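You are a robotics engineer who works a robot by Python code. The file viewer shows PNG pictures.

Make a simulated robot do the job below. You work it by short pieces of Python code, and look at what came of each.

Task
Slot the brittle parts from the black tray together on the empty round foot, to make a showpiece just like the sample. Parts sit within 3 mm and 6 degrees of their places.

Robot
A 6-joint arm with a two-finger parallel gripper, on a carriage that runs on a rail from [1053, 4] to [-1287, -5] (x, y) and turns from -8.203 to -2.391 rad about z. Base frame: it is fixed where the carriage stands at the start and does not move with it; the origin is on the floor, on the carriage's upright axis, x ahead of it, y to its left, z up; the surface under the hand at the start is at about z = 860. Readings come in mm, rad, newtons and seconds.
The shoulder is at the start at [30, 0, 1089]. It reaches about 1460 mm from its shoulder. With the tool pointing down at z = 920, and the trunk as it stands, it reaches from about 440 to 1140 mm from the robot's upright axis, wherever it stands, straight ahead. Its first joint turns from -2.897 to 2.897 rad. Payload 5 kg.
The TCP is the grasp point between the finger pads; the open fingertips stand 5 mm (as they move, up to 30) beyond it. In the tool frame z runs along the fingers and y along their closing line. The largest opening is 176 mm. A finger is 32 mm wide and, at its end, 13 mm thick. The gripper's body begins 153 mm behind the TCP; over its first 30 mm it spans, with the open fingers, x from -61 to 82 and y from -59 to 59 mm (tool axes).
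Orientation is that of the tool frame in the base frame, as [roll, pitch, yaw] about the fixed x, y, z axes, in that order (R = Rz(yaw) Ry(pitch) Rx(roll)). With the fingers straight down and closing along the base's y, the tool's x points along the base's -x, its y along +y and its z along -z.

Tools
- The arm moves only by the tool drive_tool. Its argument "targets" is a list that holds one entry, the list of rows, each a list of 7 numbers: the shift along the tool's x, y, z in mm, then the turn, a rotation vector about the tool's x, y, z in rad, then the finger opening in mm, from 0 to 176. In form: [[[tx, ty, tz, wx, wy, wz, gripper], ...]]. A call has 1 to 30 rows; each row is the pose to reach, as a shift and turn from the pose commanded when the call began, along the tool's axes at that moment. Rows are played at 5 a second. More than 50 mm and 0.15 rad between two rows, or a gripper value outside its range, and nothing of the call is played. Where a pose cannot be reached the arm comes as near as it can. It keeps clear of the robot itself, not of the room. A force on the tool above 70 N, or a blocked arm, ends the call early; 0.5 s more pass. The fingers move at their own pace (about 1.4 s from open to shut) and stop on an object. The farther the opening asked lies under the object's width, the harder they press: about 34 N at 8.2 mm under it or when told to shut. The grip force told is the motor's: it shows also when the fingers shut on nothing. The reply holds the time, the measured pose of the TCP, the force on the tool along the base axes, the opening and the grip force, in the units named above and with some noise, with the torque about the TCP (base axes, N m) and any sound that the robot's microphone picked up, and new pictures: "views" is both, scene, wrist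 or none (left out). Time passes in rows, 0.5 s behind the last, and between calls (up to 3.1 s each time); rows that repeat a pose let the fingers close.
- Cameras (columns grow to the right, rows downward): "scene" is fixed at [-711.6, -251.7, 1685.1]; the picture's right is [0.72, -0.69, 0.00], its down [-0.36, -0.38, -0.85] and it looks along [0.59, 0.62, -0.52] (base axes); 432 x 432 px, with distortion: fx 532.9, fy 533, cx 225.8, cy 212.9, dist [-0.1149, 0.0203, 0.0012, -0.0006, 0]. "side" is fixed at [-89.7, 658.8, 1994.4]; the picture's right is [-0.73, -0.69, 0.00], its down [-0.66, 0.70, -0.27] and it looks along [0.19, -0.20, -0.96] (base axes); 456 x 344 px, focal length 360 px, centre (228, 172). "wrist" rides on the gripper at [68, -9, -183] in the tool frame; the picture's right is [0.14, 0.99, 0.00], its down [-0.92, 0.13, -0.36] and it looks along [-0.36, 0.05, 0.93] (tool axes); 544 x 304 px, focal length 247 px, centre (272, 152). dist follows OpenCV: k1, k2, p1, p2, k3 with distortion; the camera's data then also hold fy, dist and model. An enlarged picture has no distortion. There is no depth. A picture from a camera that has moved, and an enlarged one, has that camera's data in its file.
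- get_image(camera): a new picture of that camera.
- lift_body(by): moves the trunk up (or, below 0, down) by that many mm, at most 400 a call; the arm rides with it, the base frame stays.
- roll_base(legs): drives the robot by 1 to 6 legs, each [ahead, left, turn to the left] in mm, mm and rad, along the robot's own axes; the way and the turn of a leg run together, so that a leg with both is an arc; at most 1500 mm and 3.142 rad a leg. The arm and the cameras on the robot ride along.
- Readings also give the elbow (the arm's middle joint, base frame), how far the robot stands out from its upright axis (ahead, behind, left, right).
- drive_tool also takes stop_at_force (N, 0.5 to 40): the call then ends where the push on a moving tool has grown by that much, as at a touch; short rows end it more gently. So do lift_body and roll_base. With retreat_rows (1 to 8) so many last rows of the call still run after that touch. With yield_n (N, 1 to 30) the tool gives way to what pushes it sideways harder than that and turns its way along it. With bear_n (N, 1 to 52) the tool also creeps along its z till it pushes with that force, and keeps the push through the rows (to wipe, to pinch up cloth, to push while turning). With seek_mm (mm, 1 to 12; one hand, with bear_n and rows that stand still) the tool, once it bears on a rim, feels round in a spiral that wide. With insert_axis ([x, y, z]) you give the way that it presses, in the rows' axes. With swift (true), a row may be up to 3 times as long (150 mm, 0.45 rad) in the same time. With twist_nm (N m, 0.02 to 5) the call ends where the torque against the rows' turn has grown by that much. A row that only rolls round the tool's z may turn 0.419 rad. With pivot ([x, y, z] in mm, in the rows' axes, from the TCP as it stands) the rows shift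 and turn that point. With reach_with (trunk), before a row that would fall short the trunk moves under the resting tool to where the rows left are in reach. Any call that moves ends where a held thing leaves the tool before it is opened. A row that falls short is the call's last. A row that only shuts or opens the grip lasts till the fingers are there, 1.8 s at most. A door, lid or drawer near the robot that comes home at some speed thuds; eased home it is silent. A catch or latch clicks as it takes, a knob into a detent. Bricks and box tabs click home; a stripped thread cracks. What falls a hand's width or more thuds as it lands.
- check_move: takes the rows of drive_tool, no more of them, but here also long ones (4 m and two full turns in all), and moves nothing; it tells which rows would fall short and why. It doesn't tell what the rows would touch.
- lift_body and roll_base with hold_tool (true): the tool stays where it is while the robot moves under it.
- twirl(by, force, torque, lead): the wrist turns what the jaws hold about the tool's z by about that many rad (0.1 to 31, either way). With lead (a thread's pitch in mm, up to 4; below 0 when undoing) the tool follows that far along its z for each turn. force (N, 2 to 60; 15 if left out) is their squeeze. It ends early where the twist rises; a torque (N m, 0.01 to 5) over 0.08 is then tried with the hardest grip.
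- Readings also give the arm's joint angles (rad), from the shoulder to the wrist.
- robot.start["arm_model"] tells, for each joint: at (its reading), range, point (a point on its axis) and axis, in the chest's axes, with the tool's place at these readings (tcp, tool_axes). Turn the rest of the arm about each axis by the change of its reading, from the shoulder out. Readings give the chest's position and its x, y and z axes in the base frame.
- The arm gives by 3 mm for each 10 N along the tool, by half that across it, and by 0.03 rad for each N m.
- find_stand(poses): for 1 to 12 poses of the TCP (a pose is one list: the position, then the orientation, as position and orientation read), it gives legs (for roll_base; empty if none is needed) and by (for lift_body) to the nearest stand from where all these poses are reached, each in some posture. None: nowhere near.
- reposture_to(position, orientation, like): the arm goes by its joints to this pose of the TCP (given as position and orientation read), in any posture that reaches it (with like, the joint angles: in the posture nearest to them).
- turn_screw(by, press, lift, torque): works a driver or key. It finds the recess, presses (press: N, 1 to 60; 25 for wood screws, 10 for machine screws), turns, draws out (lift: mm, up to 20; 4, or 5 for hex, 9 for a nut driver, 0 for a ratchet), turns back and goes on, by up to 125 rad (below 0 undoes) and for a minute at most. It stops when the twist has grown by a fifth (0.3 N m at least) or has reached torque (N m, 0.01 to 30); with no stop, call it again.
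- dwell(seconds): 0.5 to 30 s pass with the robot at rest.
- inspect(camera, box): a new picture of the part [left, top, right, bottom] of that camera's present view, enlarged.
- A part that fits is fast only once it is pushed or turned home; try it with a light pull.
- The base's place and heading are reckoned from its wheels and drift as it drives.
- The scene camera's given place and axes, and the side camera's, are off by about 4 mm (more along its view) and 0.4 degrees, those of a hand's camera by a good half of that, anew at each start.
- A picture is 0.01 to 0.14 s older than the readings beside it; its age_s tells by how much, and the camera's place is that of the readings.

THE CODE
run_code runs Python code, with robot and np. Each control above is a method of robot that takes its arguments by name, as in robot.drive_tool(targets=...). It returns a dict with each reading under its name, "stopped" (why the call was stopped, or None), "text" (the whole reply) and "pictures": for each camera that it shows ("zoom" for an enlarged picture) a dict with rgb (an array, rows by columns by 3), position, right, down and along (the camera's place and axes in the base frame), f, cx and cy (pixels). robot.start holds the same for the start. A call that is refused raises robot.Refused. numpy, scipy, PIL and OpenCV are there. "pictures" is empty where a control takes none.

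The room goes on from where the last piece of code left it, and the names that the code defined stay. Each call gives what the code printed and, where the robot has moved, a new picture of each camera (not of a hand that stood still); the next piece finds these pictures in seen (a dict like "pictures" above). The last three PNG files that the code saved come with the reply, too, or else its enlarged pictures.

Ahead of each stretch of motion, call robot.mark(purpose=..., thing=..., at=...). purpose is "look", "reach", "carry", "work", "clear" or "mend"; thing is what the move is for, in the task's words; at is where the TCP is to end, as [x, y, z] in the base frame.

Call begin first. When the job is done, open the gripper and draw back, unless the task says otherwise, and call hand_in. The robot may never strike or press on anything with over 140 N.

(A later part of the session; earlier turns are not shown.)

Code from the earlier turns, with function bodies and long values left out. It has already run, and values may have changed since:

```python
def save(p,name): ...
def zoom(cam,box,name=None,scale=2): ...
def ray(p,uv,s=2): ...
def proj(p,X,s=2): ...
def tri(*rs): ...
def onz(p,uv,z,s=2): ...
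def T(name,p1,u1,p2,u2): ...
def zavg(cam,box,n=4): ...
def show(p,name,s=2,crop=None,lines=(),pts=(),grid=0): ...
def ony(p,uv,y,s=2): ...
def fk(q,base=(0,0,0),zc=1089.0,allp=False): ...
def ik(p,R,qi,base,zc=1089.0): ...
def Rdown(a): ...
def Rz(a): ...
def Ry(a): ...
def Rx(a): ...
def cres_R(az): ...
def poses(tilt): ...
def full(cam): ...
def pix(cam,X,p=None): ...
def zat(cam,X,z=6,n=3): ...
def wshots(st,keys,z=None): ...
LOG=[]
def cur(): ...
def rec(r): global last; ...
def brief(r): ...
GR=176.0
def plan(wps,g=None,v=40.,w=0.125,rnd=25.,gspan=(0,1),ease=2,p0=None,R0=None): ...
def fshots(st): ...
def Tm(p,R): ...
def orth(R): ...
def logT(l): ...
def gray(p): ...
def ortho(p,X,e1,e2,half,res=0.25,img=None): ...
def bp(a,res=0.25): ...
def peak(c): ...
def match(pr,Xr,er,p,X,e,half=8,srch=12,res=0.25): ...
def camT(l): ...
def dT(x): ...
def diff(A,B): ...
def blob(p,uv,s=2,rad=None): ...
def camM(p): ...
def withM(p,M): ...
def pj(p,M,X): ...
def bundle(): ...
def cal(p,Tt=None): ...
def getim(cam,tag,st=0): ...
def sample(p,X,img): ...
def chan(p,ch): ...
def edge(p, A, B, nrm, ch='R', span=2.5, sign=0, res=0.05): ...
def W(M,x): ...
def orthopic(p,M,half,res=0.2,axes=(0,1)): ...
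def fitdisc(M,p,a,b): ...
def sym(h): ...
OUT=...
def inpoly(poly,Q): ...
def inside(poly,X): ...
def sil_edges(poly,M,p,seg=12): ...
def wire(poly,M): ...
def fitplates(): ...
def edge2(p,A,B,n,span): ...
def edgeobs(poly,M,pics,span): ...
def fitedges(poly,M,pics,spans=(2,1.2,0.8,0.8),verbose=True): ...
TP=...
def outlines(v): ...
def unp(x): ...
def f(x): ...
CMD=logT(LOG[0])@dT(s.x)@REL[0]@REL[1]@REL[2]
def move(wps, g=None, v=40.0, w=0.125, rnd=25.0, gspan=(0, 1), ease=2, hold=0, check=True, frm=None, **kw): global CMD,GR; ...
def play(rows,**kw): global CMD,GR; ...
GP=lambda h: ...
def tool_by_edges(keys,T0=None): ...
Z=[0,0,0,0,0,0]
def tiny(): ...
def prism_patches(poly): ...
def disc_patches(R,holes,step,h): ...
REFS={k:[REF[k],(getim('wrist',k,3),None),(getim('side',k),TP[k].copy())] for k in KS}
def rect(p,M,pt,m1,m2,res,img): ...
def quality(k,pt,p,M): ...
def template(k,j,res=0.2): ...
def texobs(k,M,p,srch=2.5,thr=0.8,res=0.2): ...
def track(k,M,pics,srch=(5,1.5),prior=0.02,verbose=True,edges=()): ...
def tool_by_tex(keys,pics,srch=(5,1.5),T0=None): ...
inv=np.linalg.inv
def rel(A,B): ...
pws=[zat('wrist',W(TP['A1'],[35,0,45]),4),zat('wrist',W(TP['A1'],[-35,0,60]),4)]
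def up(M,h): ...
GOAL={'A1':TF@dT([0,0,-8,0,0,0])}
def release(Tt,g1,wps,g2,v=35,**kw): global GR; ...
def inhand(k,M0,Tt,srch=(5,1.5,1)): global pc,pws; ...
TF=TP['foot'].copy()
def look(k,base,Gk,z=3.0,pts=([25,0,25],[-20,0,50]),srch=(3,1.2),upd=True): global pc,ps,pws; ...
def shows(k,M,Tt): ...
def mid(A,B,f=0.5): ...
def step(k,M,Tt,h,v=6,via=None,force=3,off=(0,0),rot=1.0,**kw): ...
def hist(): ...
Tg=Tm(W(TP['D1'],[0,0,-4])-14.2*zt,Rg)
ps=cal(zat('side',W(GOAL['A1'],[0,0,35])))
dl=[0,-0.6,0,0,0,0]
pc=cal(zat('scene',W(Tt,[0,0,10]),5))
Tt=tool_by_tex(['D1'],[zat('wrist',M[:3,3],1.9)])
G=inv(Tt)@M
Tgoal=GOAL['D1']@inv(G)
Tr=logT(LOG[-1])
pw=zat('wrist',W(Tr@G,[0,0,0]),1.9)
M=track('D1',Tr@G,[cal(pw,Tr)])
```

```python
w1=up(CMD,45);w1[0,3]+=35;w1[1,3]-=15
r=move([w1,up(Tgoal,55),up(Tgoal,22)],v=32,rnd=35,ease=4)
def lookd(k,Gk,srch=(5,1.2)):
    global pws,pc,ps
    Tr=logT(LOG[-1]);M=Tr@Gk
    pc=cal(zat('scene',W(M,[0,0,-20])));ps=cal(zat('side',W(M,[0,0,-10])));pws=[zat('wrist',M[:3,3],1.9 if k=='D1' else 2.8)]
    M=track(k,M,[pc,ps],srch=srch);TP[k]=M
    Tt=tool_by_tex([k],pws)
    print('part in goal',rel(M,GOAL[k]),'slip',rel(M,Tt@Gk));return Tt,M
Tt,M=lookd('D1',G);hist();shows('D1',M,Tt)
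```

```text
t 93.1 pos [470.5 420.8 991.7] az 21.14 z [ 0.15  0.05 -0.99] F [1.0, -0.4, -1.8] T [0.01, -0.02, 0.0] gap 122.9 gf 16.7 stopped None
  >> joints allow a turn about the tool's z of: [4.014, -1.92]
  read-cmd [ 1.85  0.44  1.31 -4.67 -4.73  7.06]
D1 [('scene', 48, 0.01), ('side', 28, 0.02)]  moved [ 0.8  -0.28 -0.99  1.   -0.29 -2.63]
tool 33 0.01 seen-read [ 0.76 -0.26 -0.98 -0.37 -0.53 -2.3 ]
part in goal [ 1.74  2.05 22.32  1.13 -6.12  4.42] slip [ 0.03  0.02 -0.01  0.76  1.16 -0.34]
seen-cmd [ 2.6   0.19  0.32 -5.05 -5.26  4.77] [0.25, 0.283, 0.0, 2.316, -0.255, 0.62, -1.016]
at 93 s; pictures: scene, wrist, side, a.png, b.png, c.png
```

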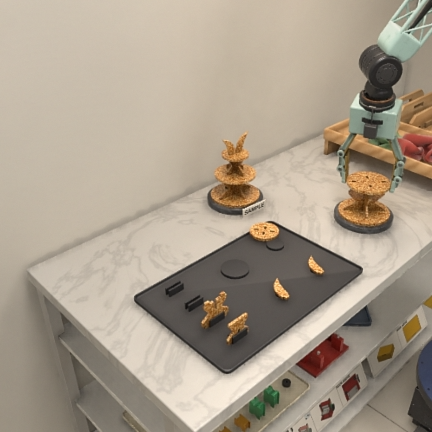

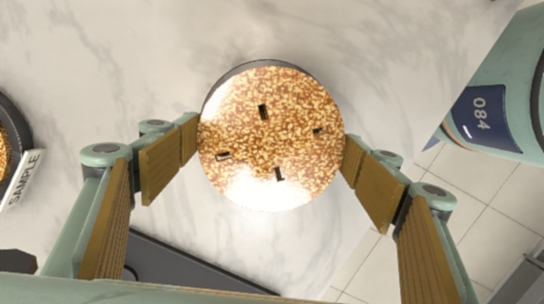

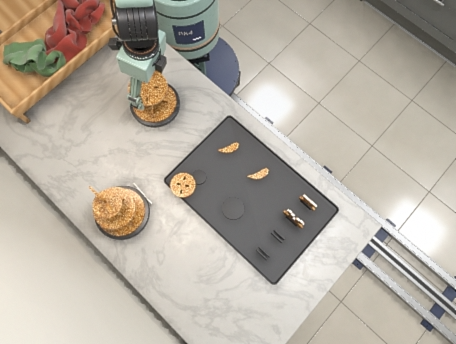

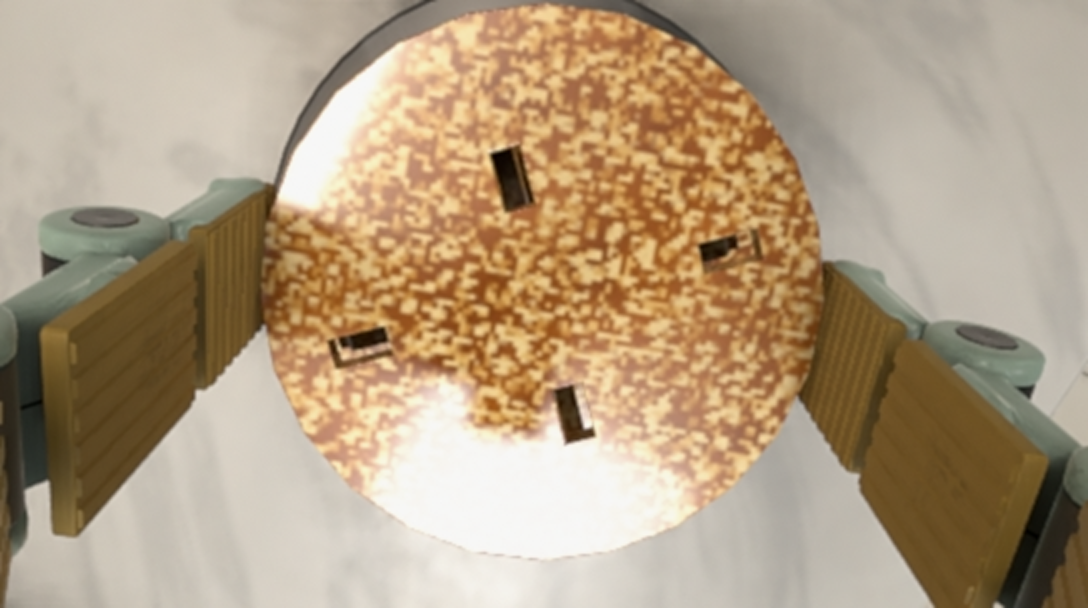

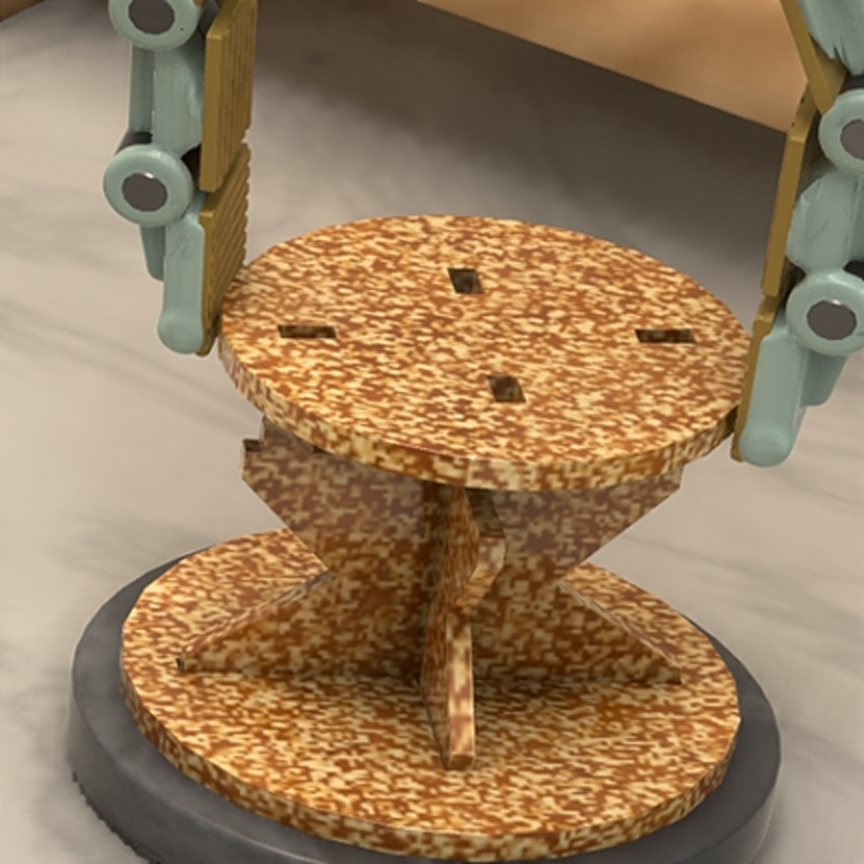

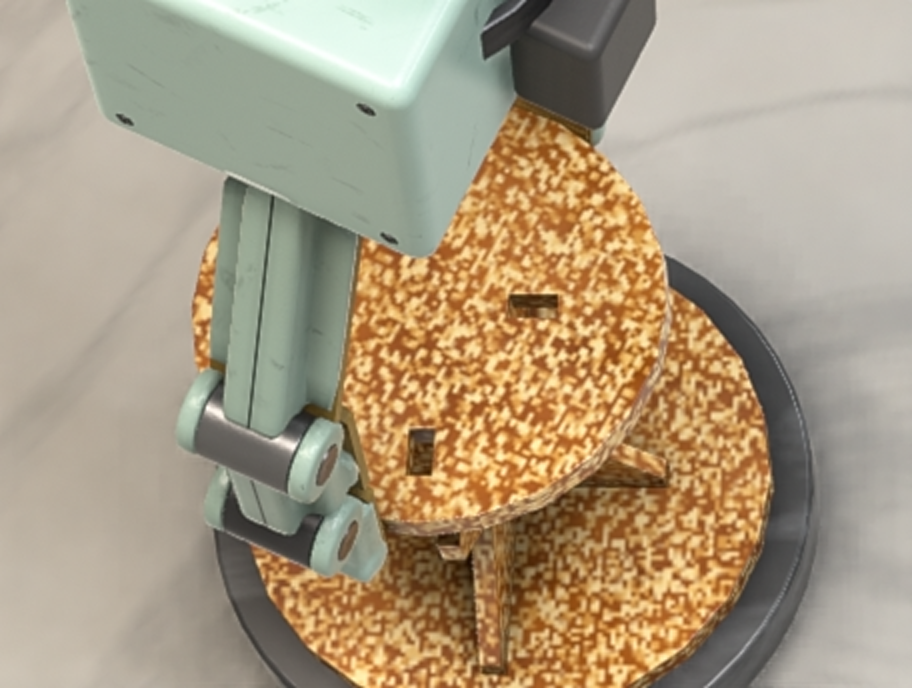

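```python
r=step('D1',M,Tt,12.5,v=3,via=17,rot=0.8)
Tt,M=lookd('D1',G);hist();tiny()
```

```text
t 94.6 pos [467.1 420.4 980.8] az 20.40 z [ 0.15  0.05 -0.99] F [-0.7, 0.7, -1.0] T [0.03, -0.02, -0.01] gap 122.9 gf 16.4 stopped None
  >> joints allow a turn about the tool's z of: [4.014, -1.92]
  read-cmd [ 1.15  0.14  0.21 -1.32 -3.13 -1.15]
D1 [('scene', 48, 0.04), ('side', 28, 0.08)]  moved [-0.5   0.27 -0.28  0.06  1.77 -0.07]
tool 35 0.011 seen-read [-0.51  0.28 -0.27 -1.3  -0.19  0.42]
part in goal [-1.64 -1.28 12.13 -0.76  3.05 -4.76] slip [ 0.01  0.01 -0.01 -0.5   2.33 -0.49]
seen-cmd [ 0.64  0.42 -0.06 -2.61 -3.32 -0.74] [0.244, 0.298, 0.0, 2.323, -0.262, 0.59, -0.99]
at 95 s; pictures: scene, wrist, side, t.png
```

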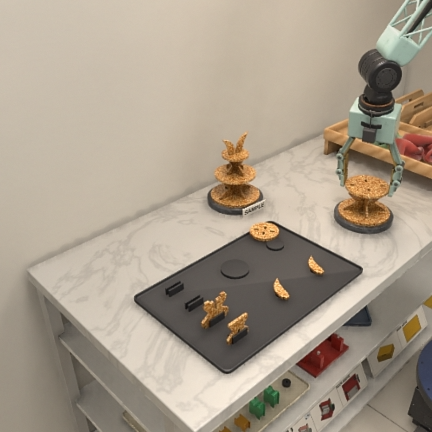

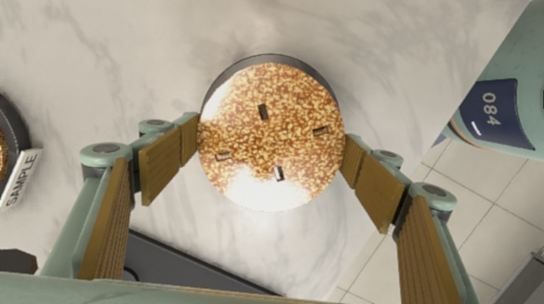

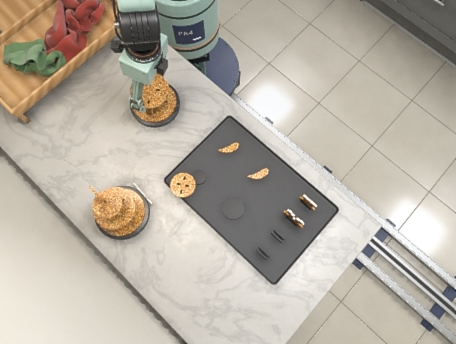

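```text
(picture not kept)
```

```python
r=step('D1',M,Tt,9.0,v=1.2,via=10,rot=0.8,off=(-0.1,-0.1))
Tt,M=lookd('D1',G);hist();tiny()
```

```text
t 95.9 pos [467.9 420.7 980.3] az 20.86 z [ 0.15  0.05 -0.99] F [0.0, 0.8, -1.0] T [0.0, -0.02, -0.03] gap 122.9 gf 16.0 stopped None
  >> joints allow a turn about the tool's z of: [4.014, -1.92]
  read-cmd [ 0.06  0.73  2.85 -2.16 -0.78  2.73]
D1 [('scene', 48, 0.04), ('side', 28, 0.09)]  moved [ 0.47 -0.15 -2.49  2.32  0.89  1.15]
tool 33 0.01 seen-read [ 0.43 -0.15 -2.5   0.7   0.01  1.51]
part in goal [-0.35 -0.09  9.41 -0.27  2.65  4.16] slip [ 0.03  0.02  0.    0.47  1.78 -0.35]
seen-cmd [ 0.49  0.59  0.35 -1.46 -0.77  4.24] [0.246, 0.3, 0.0, 2.33, -0.267, 0.581, -0.995]
at 96 s; pictures: scene, wrist, side, t.png
```

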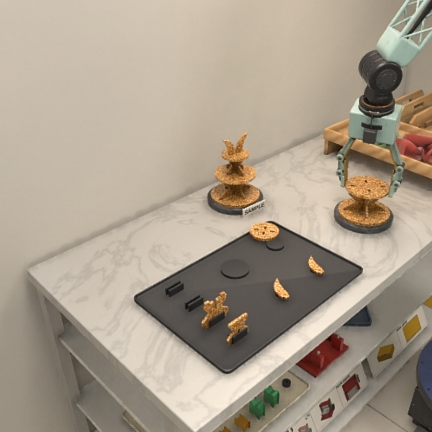

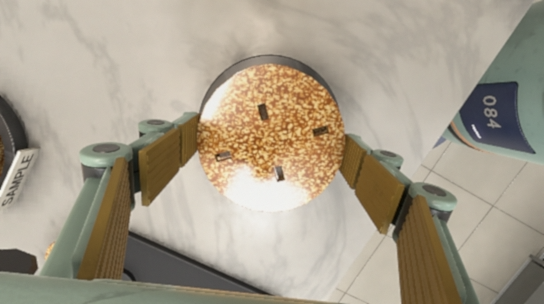

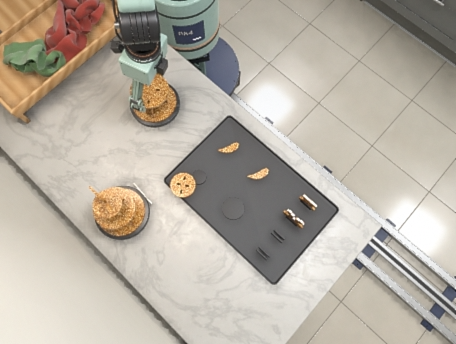

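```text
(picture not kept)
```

```python
r=step('D1',M,Tt,0.8,v=1.0,rot=0,off=(-0.1,-0.05),force=3.5)
Tt,M=lookd('D1',G);hist();show(pc,'a.png');show(pws[0],'b.png')
```

```text
t 98.3 pos [470.6 419.3 970.7] az 20.86 z [ 0.15  0.05 -0.99] F [0.0, -1.1, -0.9] T [0.02, -0.02, -0.01] gap 122.9 gf 16.4 stopped None
  >> joints allow a turn about the tool's z of: [4.014, -1.92]
  read-cmd [ 2.58 -0.52  1.86 -2.16 -0.78  2.73]
D1 [('scene', 48, 0.01), ('side', 28, 0.01)]  moved [-1.17  0.54 -1.55  2.6   0.17  0.8 ]
tool 33 0.01 seen-read [-1.2   0.51 -1.55  0.96 -0.32  1.13]
part in goal [0.9  0.21 0.75 0.46 2.36 3.8 ] slip [-0.    0.03 -0.    0.77  1.53 -0.33]
seen-cmd [ 1.38 -0.01  0.31 -1.19 -1.1   3.86] [0.246, 0.312, 0.0, 2.339, -0.278, 0.56, -0.984]
at 98 s; pictures: scene, wrist, side, a.png, b.png
```

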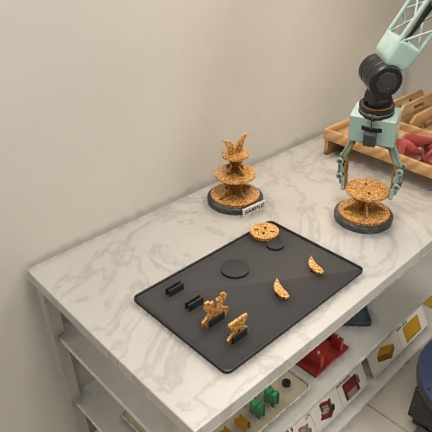

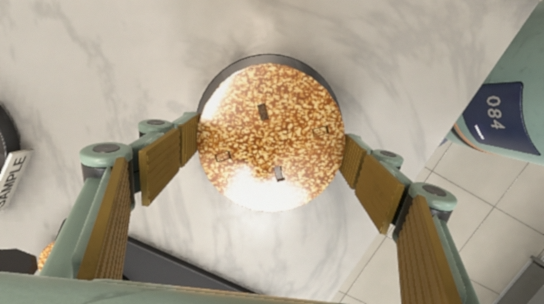

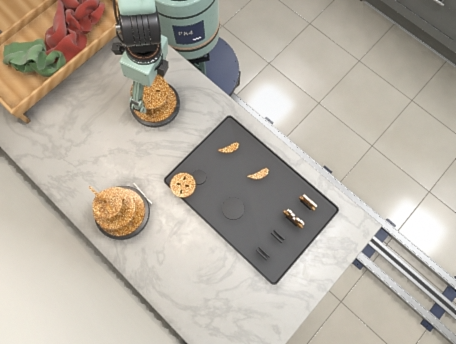

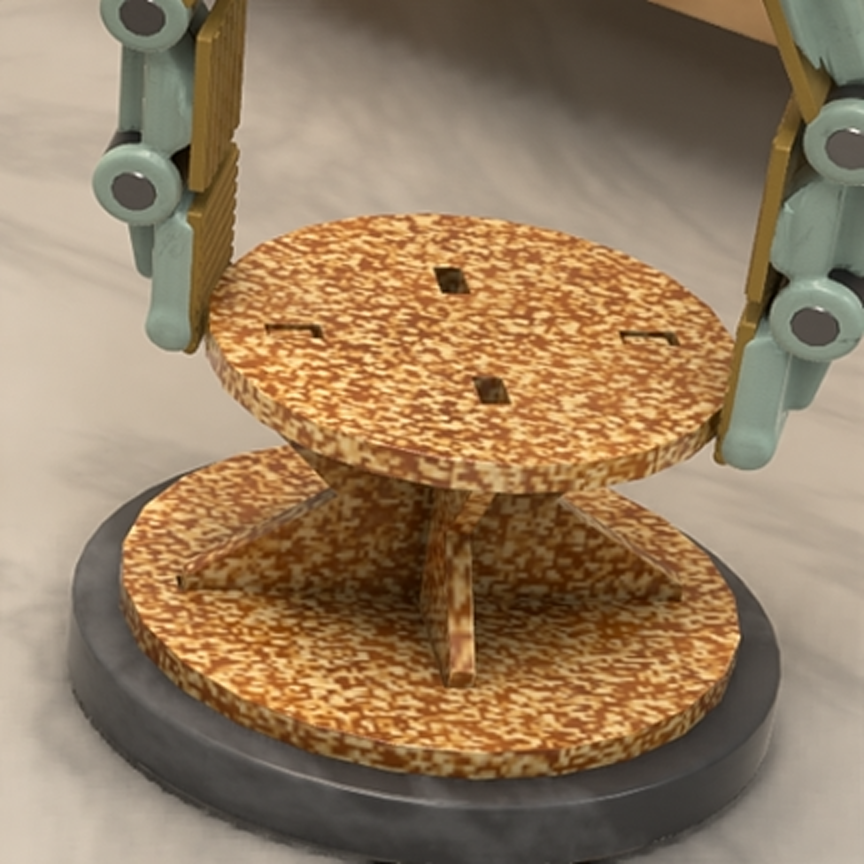

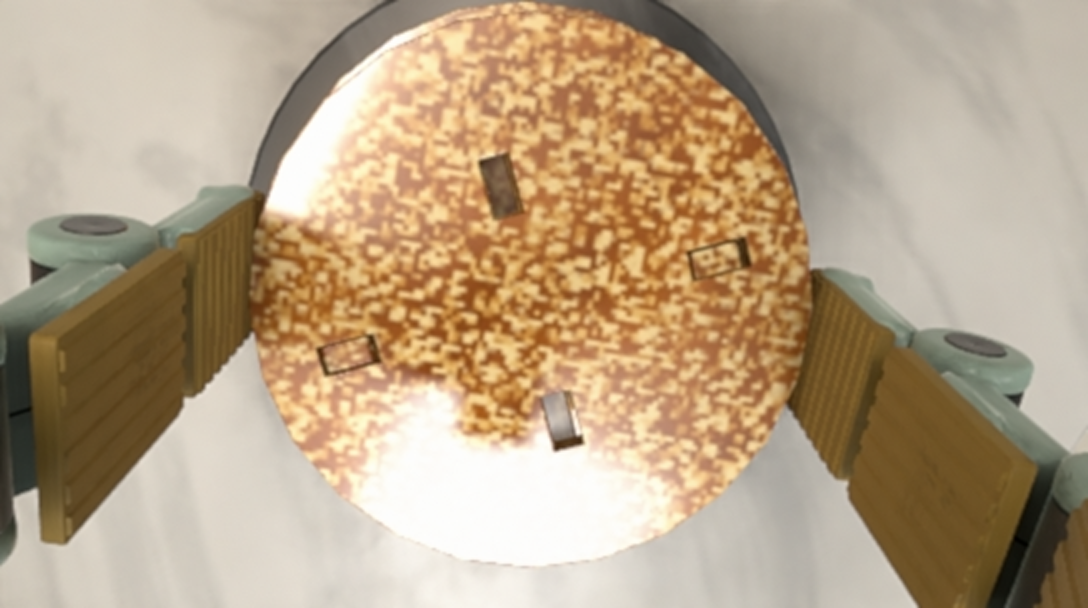

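```python
def release(Tt,g1,wps,g2,v=35,pre=None,**kw):
    global GR
    d=Z if pre is None else list(Tt[:3,:3].T@np.array(pre))+[0,0,0]
    rows=([] if pre is None else [d+[GR]]*2)+[d+[g1]];GR=g1
    rows+=plan([(M[:3,3],M[:3,:3]) for M in wps],g2,v,0.125,kw.pop('rnd',25),kw.pop('gspan',(0,1)),kw.pop('ease',2),Tt[:3,3],Tt[:3,:3])
    c=robot.check_move(targets=[[[float(x) for x in q] for q in rows]]);assert 'every row is in reach' in c['text'],c['text']
    return play(rows,**kw)
robot.mark(purpose='clear',thing='large brittle disc',at=list(up(Tt,45)[:3,3]))
r=release(Tt,140,[up(Tt,45)],140,pre=GOAL['D1'][:3,:3]@[-0.8,-0.3,-0.4],v=25)
Tg=TP['A2']@GP(54)
robot.mark(purpose='reach',thing='small brittle plate with tabs',at=list(Tg[:3,3]))
r=move([up(Tg,85),up(Tg,45)],g=30,v=45,rnd=40,ease=3,gspan=(0.25,0.9))
pc=cal(zat('scene',W(GOAL['A1'],[0,0,45])));ps=cal(zat('side',W(GOAL['A1'],[0,0,65])))
for k in ('A1','D1'): TP[k]=track(k,TP[k],[pc,ps],srch=(3,1));print(rel(TP[k],TF))
Tt=tool_by_edges(('A2','B2'));print('target-seen',diff(Tg,Tt));hist();show(pc,'a.png')
```

```text
t 100.4 pos [ 469.1  419.5 1014.3] az 20.86 z [ 0.14  0.05 -0.99] F [0.8, 0.5, 0.0] T [-0.08, 0.05, 0.0] gap 139.1 gf 0.1 stopped None
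  >> joints allow a turn about the tool's z of: [4.014, -1.92]
  read-cmd [ 1.03 -0.27  0.46 -2.87  1.09  2.74]
t 104.5 pos [-129.9  401.6  972.4] az 0.46 z [ 0.  0. -1.] F [0.5, -1.3, 0.4] T [0.02, -0.03, 0.0] gap 29.2 gf 0.1 stopped None
  >> joints allow a turn about the tool's z of: [3.316, -2.443]
  read-cmd [ 0.09 -0.    0.79  3.61 -2.97  1.39]
A1 [('scene', 16, 0.05), ('side', 3, 0.07)]  moved [ 0.13 -0.3  -0.02  1.06  0.4   2.78]
[ 0.58  0.2  -8.02  1.25  0.95  4.3 ]
D1 [('scene', 48, 0.04), ('side', 48, 0.04)]  moved [-0.85  0.77 -0.75 -2.08 -1.24 -0.29]
[ 0.02  0.37 70.01 -0.06 -0.    4.39]
22 0.067 seen-read [ 0.12 -0.34 -0.88 -5.23 -1.12  0.18]
target-seen [ -0.21   0.34 -44.9    1.62   4.09  -1.58]
seen-cmd [ 0.21 -0.34 -0.1  -1.62 -4.09  1.58] [-0.204, 0.857, 0.0, 1.189, -0.002, 1.1, -0.417]
at 105 s; pictures: scene, wrist, side, a.png
```

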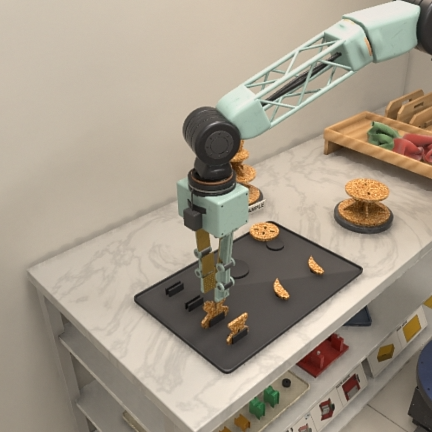

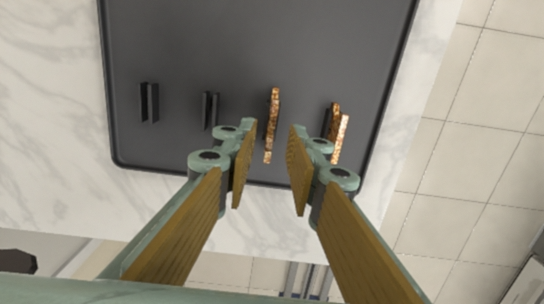

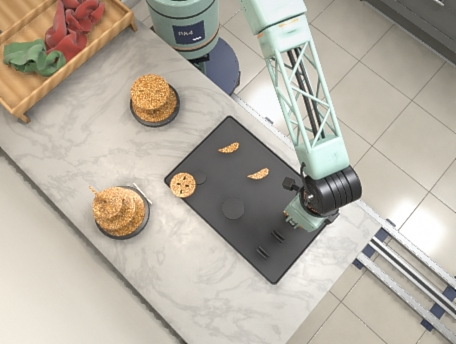

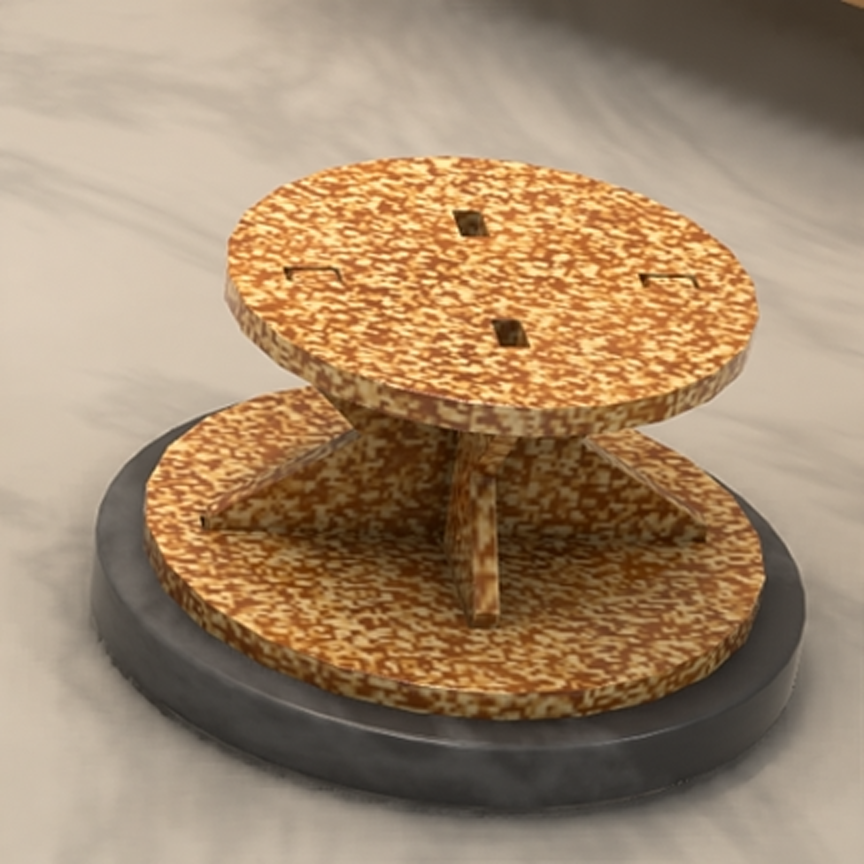

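```python
for k in ('A2',):
    for p in [zat('wrist',W(TP[k],[10,0,35]),4.5)]: REFS[k].append((cal(p,Tt),TP[k].copy()))
Tg2=Tg.copy();Tg2[1,3]+=0.5
r=move([Tg2],v=18,frm=Tt)
Tt=tool_by_edges(('A2','B2'));d=diff(Tg,Tt);print('target-seen',d,'pad in part',W(inv(TP['A2'])@Tt,[0,0,10]));hist();tiny()
```

```text
t 106.0 pos [-129.   402.7  928.2] az 0.57 z [-0.01  0.   -1.  ] F [0.5, 0.6, -0.2] T [0.0, 0.03, 0.0] gap 29.2 gf 0.0 stopped None
  >> joints allow a turn about the tool's z of: [3.316, -2.443]
  read-cmd [ 1.38  0.18  1.49 -1.08  3.91  4.97]
22 0.049 seen-read [-0.96 -0.39 -0.72 -4.22 -0.26  0.1 ]
target-seen [-0.03 -0.71 -0.87  3.7  -7.75 -3.47] pad in part [-0.04  0.67 44.87]
seen-cmd [ 0.42 -0.21  0.77 -5.3   3.66  5.06] [-0.202, 0.887, 0.0, 1.227, 0.003, 1.023, -0.422]
at 106 s; pictures: scene, wrist, side, t.png
```

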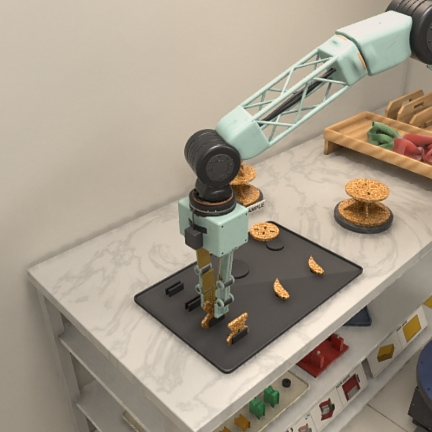

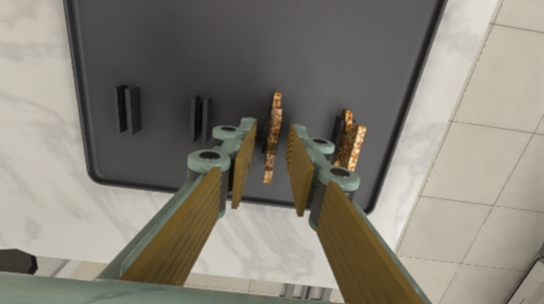

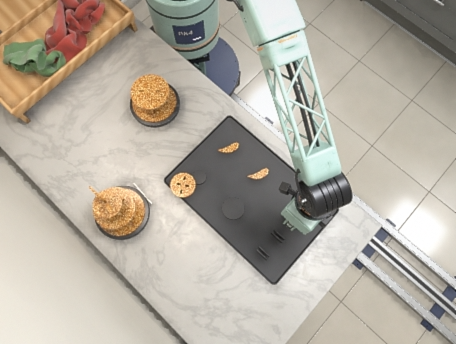

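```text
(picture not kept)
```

```python
for p in [zat('wrist',W(TP['A2'],[15,0,35]),5),zat('wrist',W(TP['A2'],[-15,0,45]),5)]: REFS['A2'].append((cal(p,Tt),TP['A2'].copy()))
dl=list(Tt[:3,:3].T@np.array([0,-0.5,0]))+[0,0,0]
r=play([dl+[12],dl+[2.5],dl+[2.5]])
Tt=Tt@dT(np.array(dl));G=inv(Tt)@TP['A2']
GOAL['A2']=TP['D1']@dT([0,-0.1,0,0,0,np.pi/2]);Tgoal=GOAL['A2']@inv(G)
robot.mark(purpose='carry',thing='small brittle plate with tabs, into the large disc',at=list(Tgoal[:3,3]))
r=move([up(Tt,30)],v=8,ease=2,frm=Tt,stop_at_force=8)
def inhand2(k,Gk,srch=(9,3,1)):
    global pws,pc
    Tr=logT(LOG[-1]);M0=Tr@Gk
    pc=cal(zat('scene',W(M0,[0,0,25])));Ms=track(k,M0,[pc],srch=srch,prior=0.05)
    pws=[zat('wrist',W(M0,[15,0,30]),5),zat('wrist',W(M0,[-15,0,40]),5)]
    Mw=track(k,M0,[cal(p,Tr) for p in pws],edges=[cal(p,Tr) for p in pws],srch=(3,1.2,1),prior=0.05)
    print('slip',rel(Mw,M0),'tool in part',rel(Tr,Mw@GP(0)))
    return Ms,inv(Tr)@Mw
Ms,G2=inhand2('A2',G);show(pc,'a.png',lines=wire(OUT['A2'],Ms));Tr=logT(LOG[-1]);show(cal(pws[0],Tr),'b.png',lines=wire(OUT['A2'],Tr@G2))
```

```text
t 107.1 pos [-129.   402.8  928. ] az 0.57 z [-0.01  0.   -1.  ] F [0.4, 0.5, 0.2] T [-0.02, 0.01, -0.02] gap 5.7 gf 32.2 stopped None
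  >> mean force: [-0.29, -0.37, -0.2]
  >> joints allow a turn about the tool's z of: [3.316, -2.443]
  read-cmd [ 1.38  0.78  1.29 -1.08  3.91  4.97]
t 108.9 pos [-130.6  399.7  957.4] az 0.57 z [-0.01  0.   -1.  ] F [-0.6, 0.2, -0.8] T [0.03, 0.01, 0.01] gap 5.7 gf 32.2 stopped None
  >> joints allow a turn about the tool's z of: [3.316, -2.443]
  read-cmd [-0.11 -2.16  0.69 -1.08  3.91  4.97]
A2 [('scene', 5, 0.03)]  moved [  0.91   1.49  -0.01 -13.73  -2.01   1.38]
A2 [('wrist', 1, 0.01), ('wrist', 1, 0.01)] ('edges', 7, np.float64(0.28)) moved [ -0.06  -0.51   0.8  -15.67  -2.03   7.97]
slip [ -0.06  -0.51   0.8  -15.69  -1.89   7.97] tool in part [  0.2    0.13 -54.07  12.08  -9.65   4.44]
at 109 s; pictures: scene, wrist, side, a.png, b.png
```

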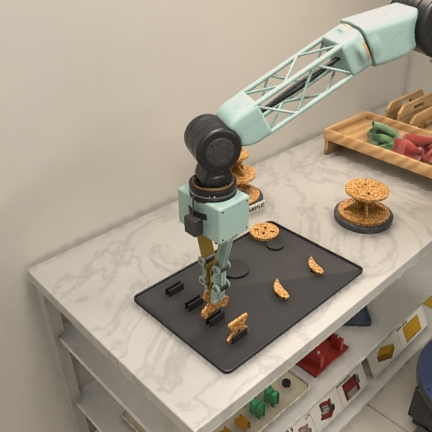

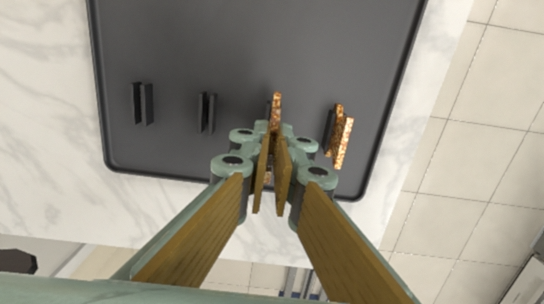

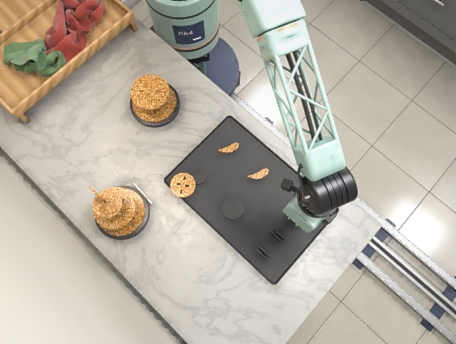

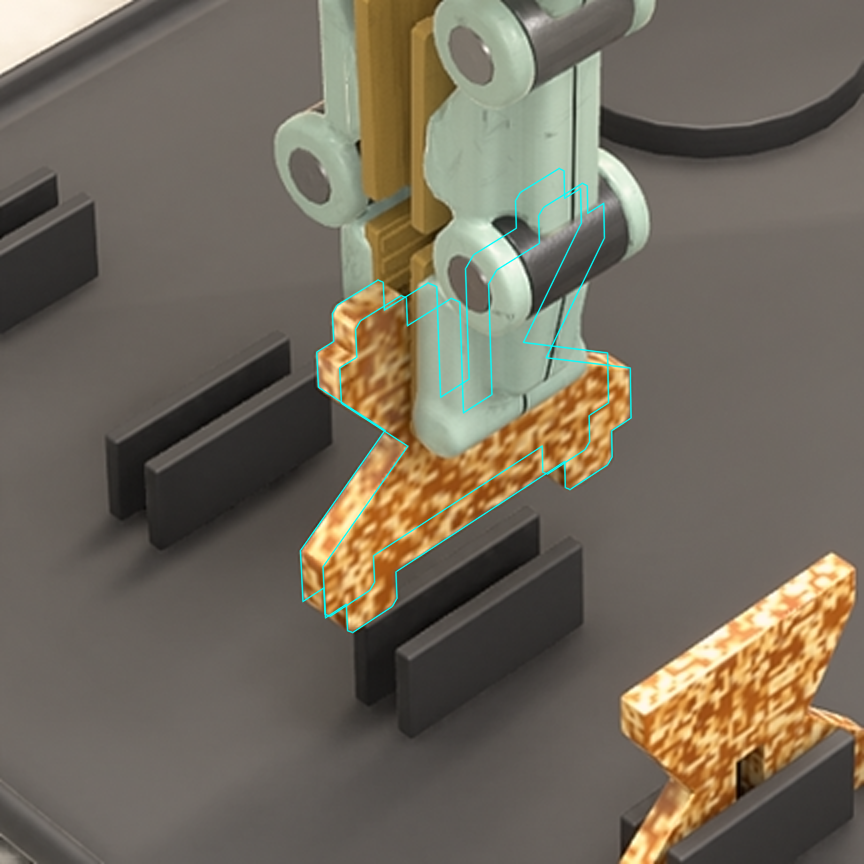

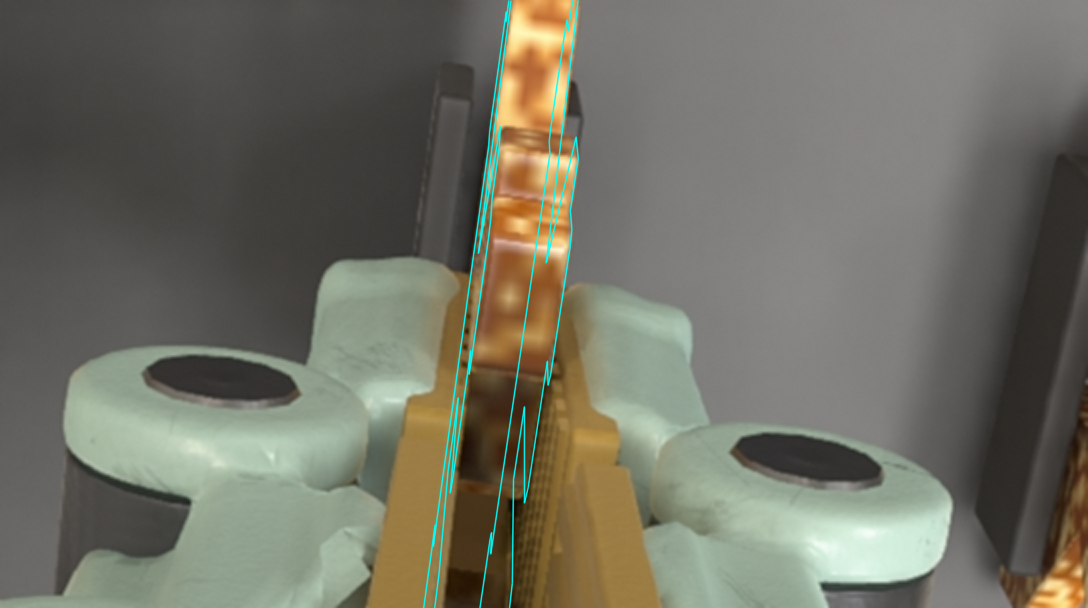

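```python
G=mid(G,G2,0.7);Tgoal=GOAL['A2']@inv(G)
OFF=np.array([0.9,0.3,0])
def cmdfor(M): M=M.copy();M[:3,3]-=OFF;return M
w1=up(CMD,45);w1[0,3]+=30
r=move([w1,cmdfor(up(Tgoal,55)),cmdfor(up(Tgoal,24))],v=38,rnd=35,ease=5)
Tt,M=look('A2',['D1','foot'],G,z=4,pts=([18,0,20],[-15,0,40]),srch=(6,2,1));hist();shows('A2',M,Tt)
```

```text
t 113.9 pos [ 470.5  421.7 1037.5] az 43.09 z [-0.01 -0.01 -1.  ] F [0.4, 0.6, 1.0] T [0.02, 0.01, 0.02] gap 5.7 gf 32.3 stopped None
  >> joints allow a turn about the tool's z of: [4.712, -1.222]
  read-cmd [ 0.72  0.62  0.41 -5.18 -1.46 -3.43]
D1 [('scene', 41, 0.02), ('side', 34, 0.03)]  moved [-0.04  0.03  0.09  0.05  0.43  0.07]
foot [('scene', 20, 0.02), ('side', 13, 0.02)]  moved [0.01 0.01 0.02 0.01 0.11 0.08]
tool 38 0.012 seen-read [ 0.86 -1.18 -0.75 -1.28  0.73  0.32]
A2 [('scene', 5, 0.13), ('side', 3, 0.1), ('wrist', 1, 0.1), ('wrist', 1, 0.03)]  moved [-0.09  0.18  0.32  4.49  1.69 -0.31]
part in goal [-0.26 -1.18 23.98 -0.77  2.06 -3.42]  by hand camera [-0.31 -1.38 23.66 -5.2   3.91 -3.12]
seen-cmd [ 1.59 -0.56 -0.34 -6.46 -0.73 -3.11] [0.358, 0.19, 0.0, 2.302, 0.019, 0.646, -1.74]
at 114 s; pictures: scene, wrist, side, a.png, b.png, c.png
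```

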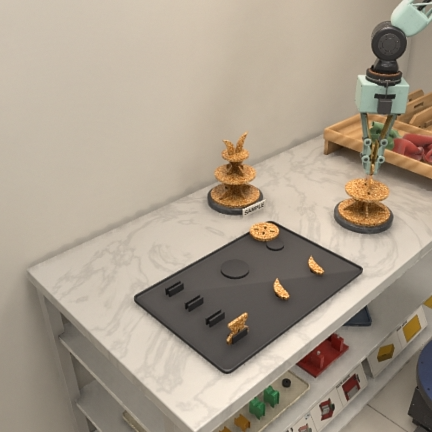

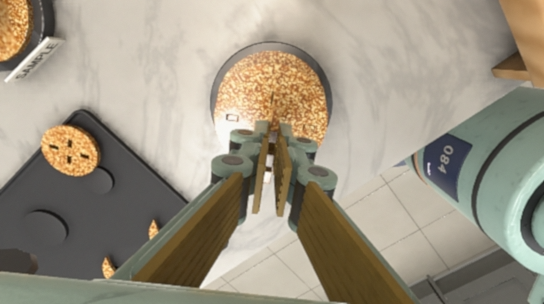

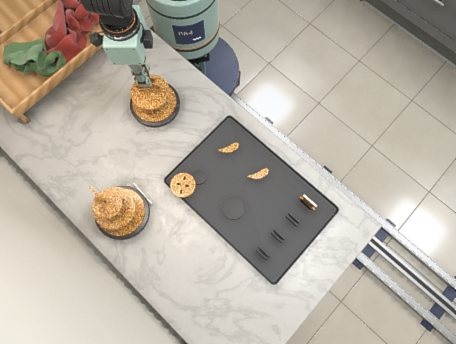

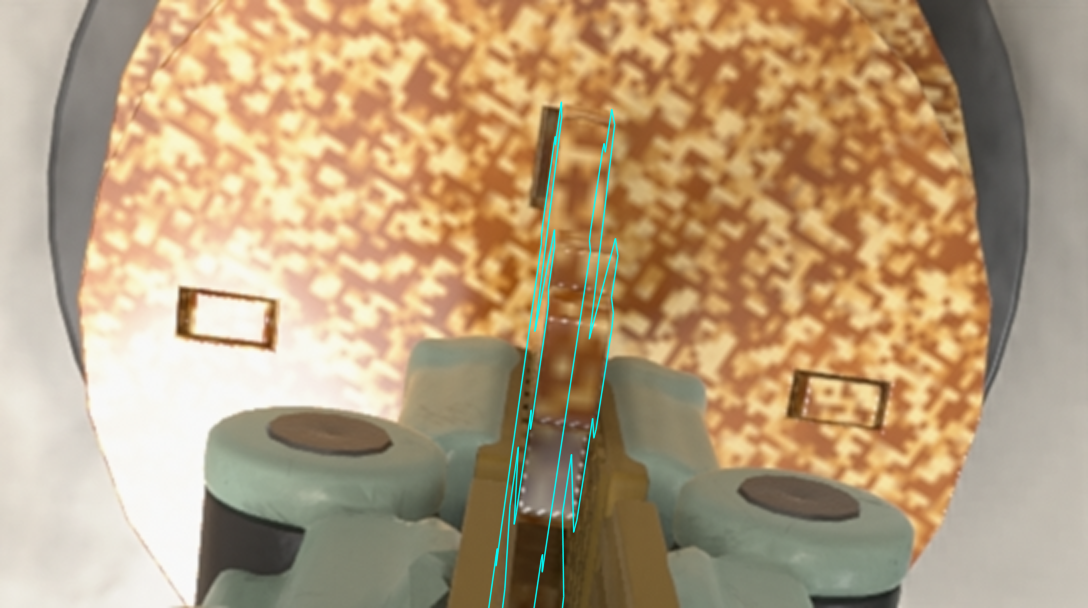

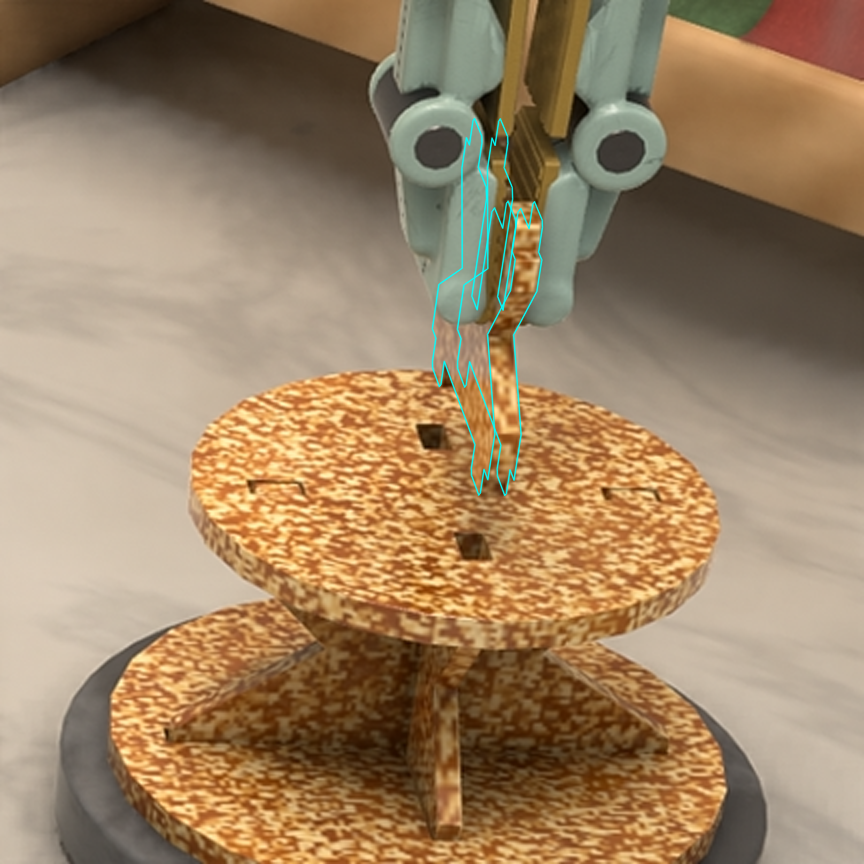

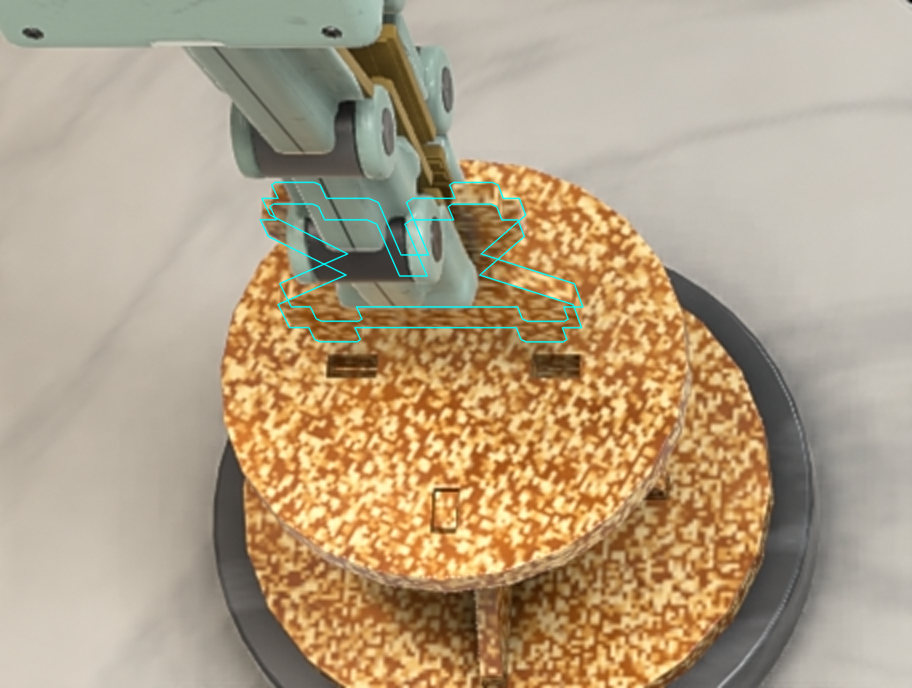

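```python
G=inv(Tt)@mid(M,Tt@G,0.3);M=Tt@G
r=step('A2',M,Tt,9.6,v=3,via=20,rot=0,off=(-0.15,-0.85))
Tt,M=look('A2',['D1','foot'],G,z=4,pts=([18,0,20],[-15,0,40]));hist();tiny()
```

```text
t 115.5 pos [ 472.   421.9 1023.5] az 43.09 z [-0.01 -0.01 -1.  ] F [0.5, 0.6, -0.7] T [-0.03, 0.0, 0.0] gap 5.7 gf 31.5 stopped None
  >> joints allow a turn about the tool's z of: [4.712, -1.222]
  read-cmd [ 2.42  0.36  0.7  -5.18 -1.46 -3.43]
D1 [('scene', 41, 0.03), ('side', 32, 0.04)]  moved [ 0.01 -0.   -0.03 -0.12 -0.   -0.05]
foot [('scene', 24, 0.02), ('side', 15, 0.02)]  moved [ 0.01  0.   -0.04  0.17  0.01  0.1 ]
tool 35 0.01 seen-read [-0.7  -0.41 -0.61 -0.71  0.01  0.16]
A2 [('scene', 3, 0.12), ('side', 3, 0.04), ('wrist', 1, 0.03), ('wrist', 1, 0.02)]  moved [ 0.02  0.07  0.07  1.05  0.45 -0.69]
part in goal [ 0.47 -0.45 10.1  -1.1   1.31 -4.17]  by hand camera [ 0.41 -0.5  10.03 -2.18  1.7  -3.48]
seen-cmd [ 1.72 -0.04  0.09 -5.9  -1.45 -3.27] [0.36, 0.211, 0.0, 2.314, 0.021, 0.616, -1.742]
at 115 s; pictures: scene, wrist, side, t.png
```

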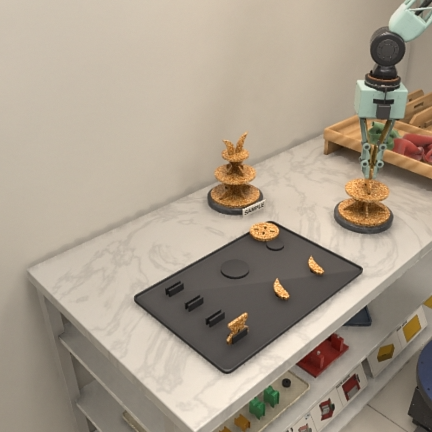

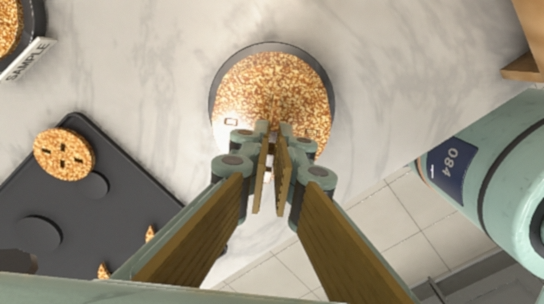

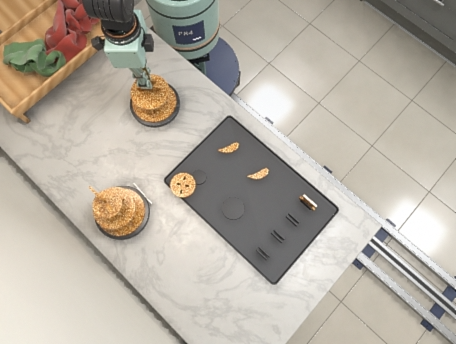

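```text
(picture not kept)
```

```python
r=step('A2',M,Tt,0.7,v=0.8,via=9.4,rot=0,off=(0.1,-0.1),force=3)
Tt,M=look('A2',['D1','foot'],G,z=4,pts=([18,0,20],[-15,0,40]));hist();show(pc,'a.png')
```

```text
t 117.1 pos [ 469.9  421.6 1021.8] az 43.09 z [-0.01 -0.01 -1.  ] F [-0.2, -0.8, -0.4] T [-0.02, -0.01, 0.03] gap 5.7 gf 33.1 stopped stopped in row 6: the force on the tool changed by as much as was asked; the commanded pose now lies on the row's line, as far along as the tool got
  >> joints allow a turn about the tool's z of: [4.712, -1.222]
  >> stopped in row 6: the force on the tool changed by as much as was asked; the commanded pose now lies on the row's line, as far along as the tool got
  read-cmd [ 2.42  0.36  0.7  -5.18 -1.46 -3.43]
D1 [('scene', 40, 0.02), ('side', 31, 0.02)]  moved [ 0.05 -0.04 -0.08  0.17 -0.42 -0.04]
foot [('scene', 24, 0.02), ('side', 15, 0.02)]  moved [ 0.08 -0.03 -0.14  0.18 -0.32  0.11]
tool 34 0.012 seen-read [ 0.17 -0.38 -1.49 -0.16  0.13  0.13]
A2 [('scene', 4, 0.15), ('side', 3, 0.05), ('wrist', 1, 0.03), ('wrist', 1, 0.04)]  moved [-0.11 -0.05  0.03 -0.84  2.34 -1.68]
part in goal [-0.77  0.21  7.47 -0.7   3.69 -5.19]  by hand camera [-0.66  0.17  7.44 -1.69  1.41 -3.52]
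seen-cmd [ 2.59 -0.02 -0.8  -5.34 -1.33 -3.31] [0.358, 0.215, 0.0, 2.316, 0.021, 0.609, -1.74]
at 117 s; pictures: scene, wrist, side, a.png
```

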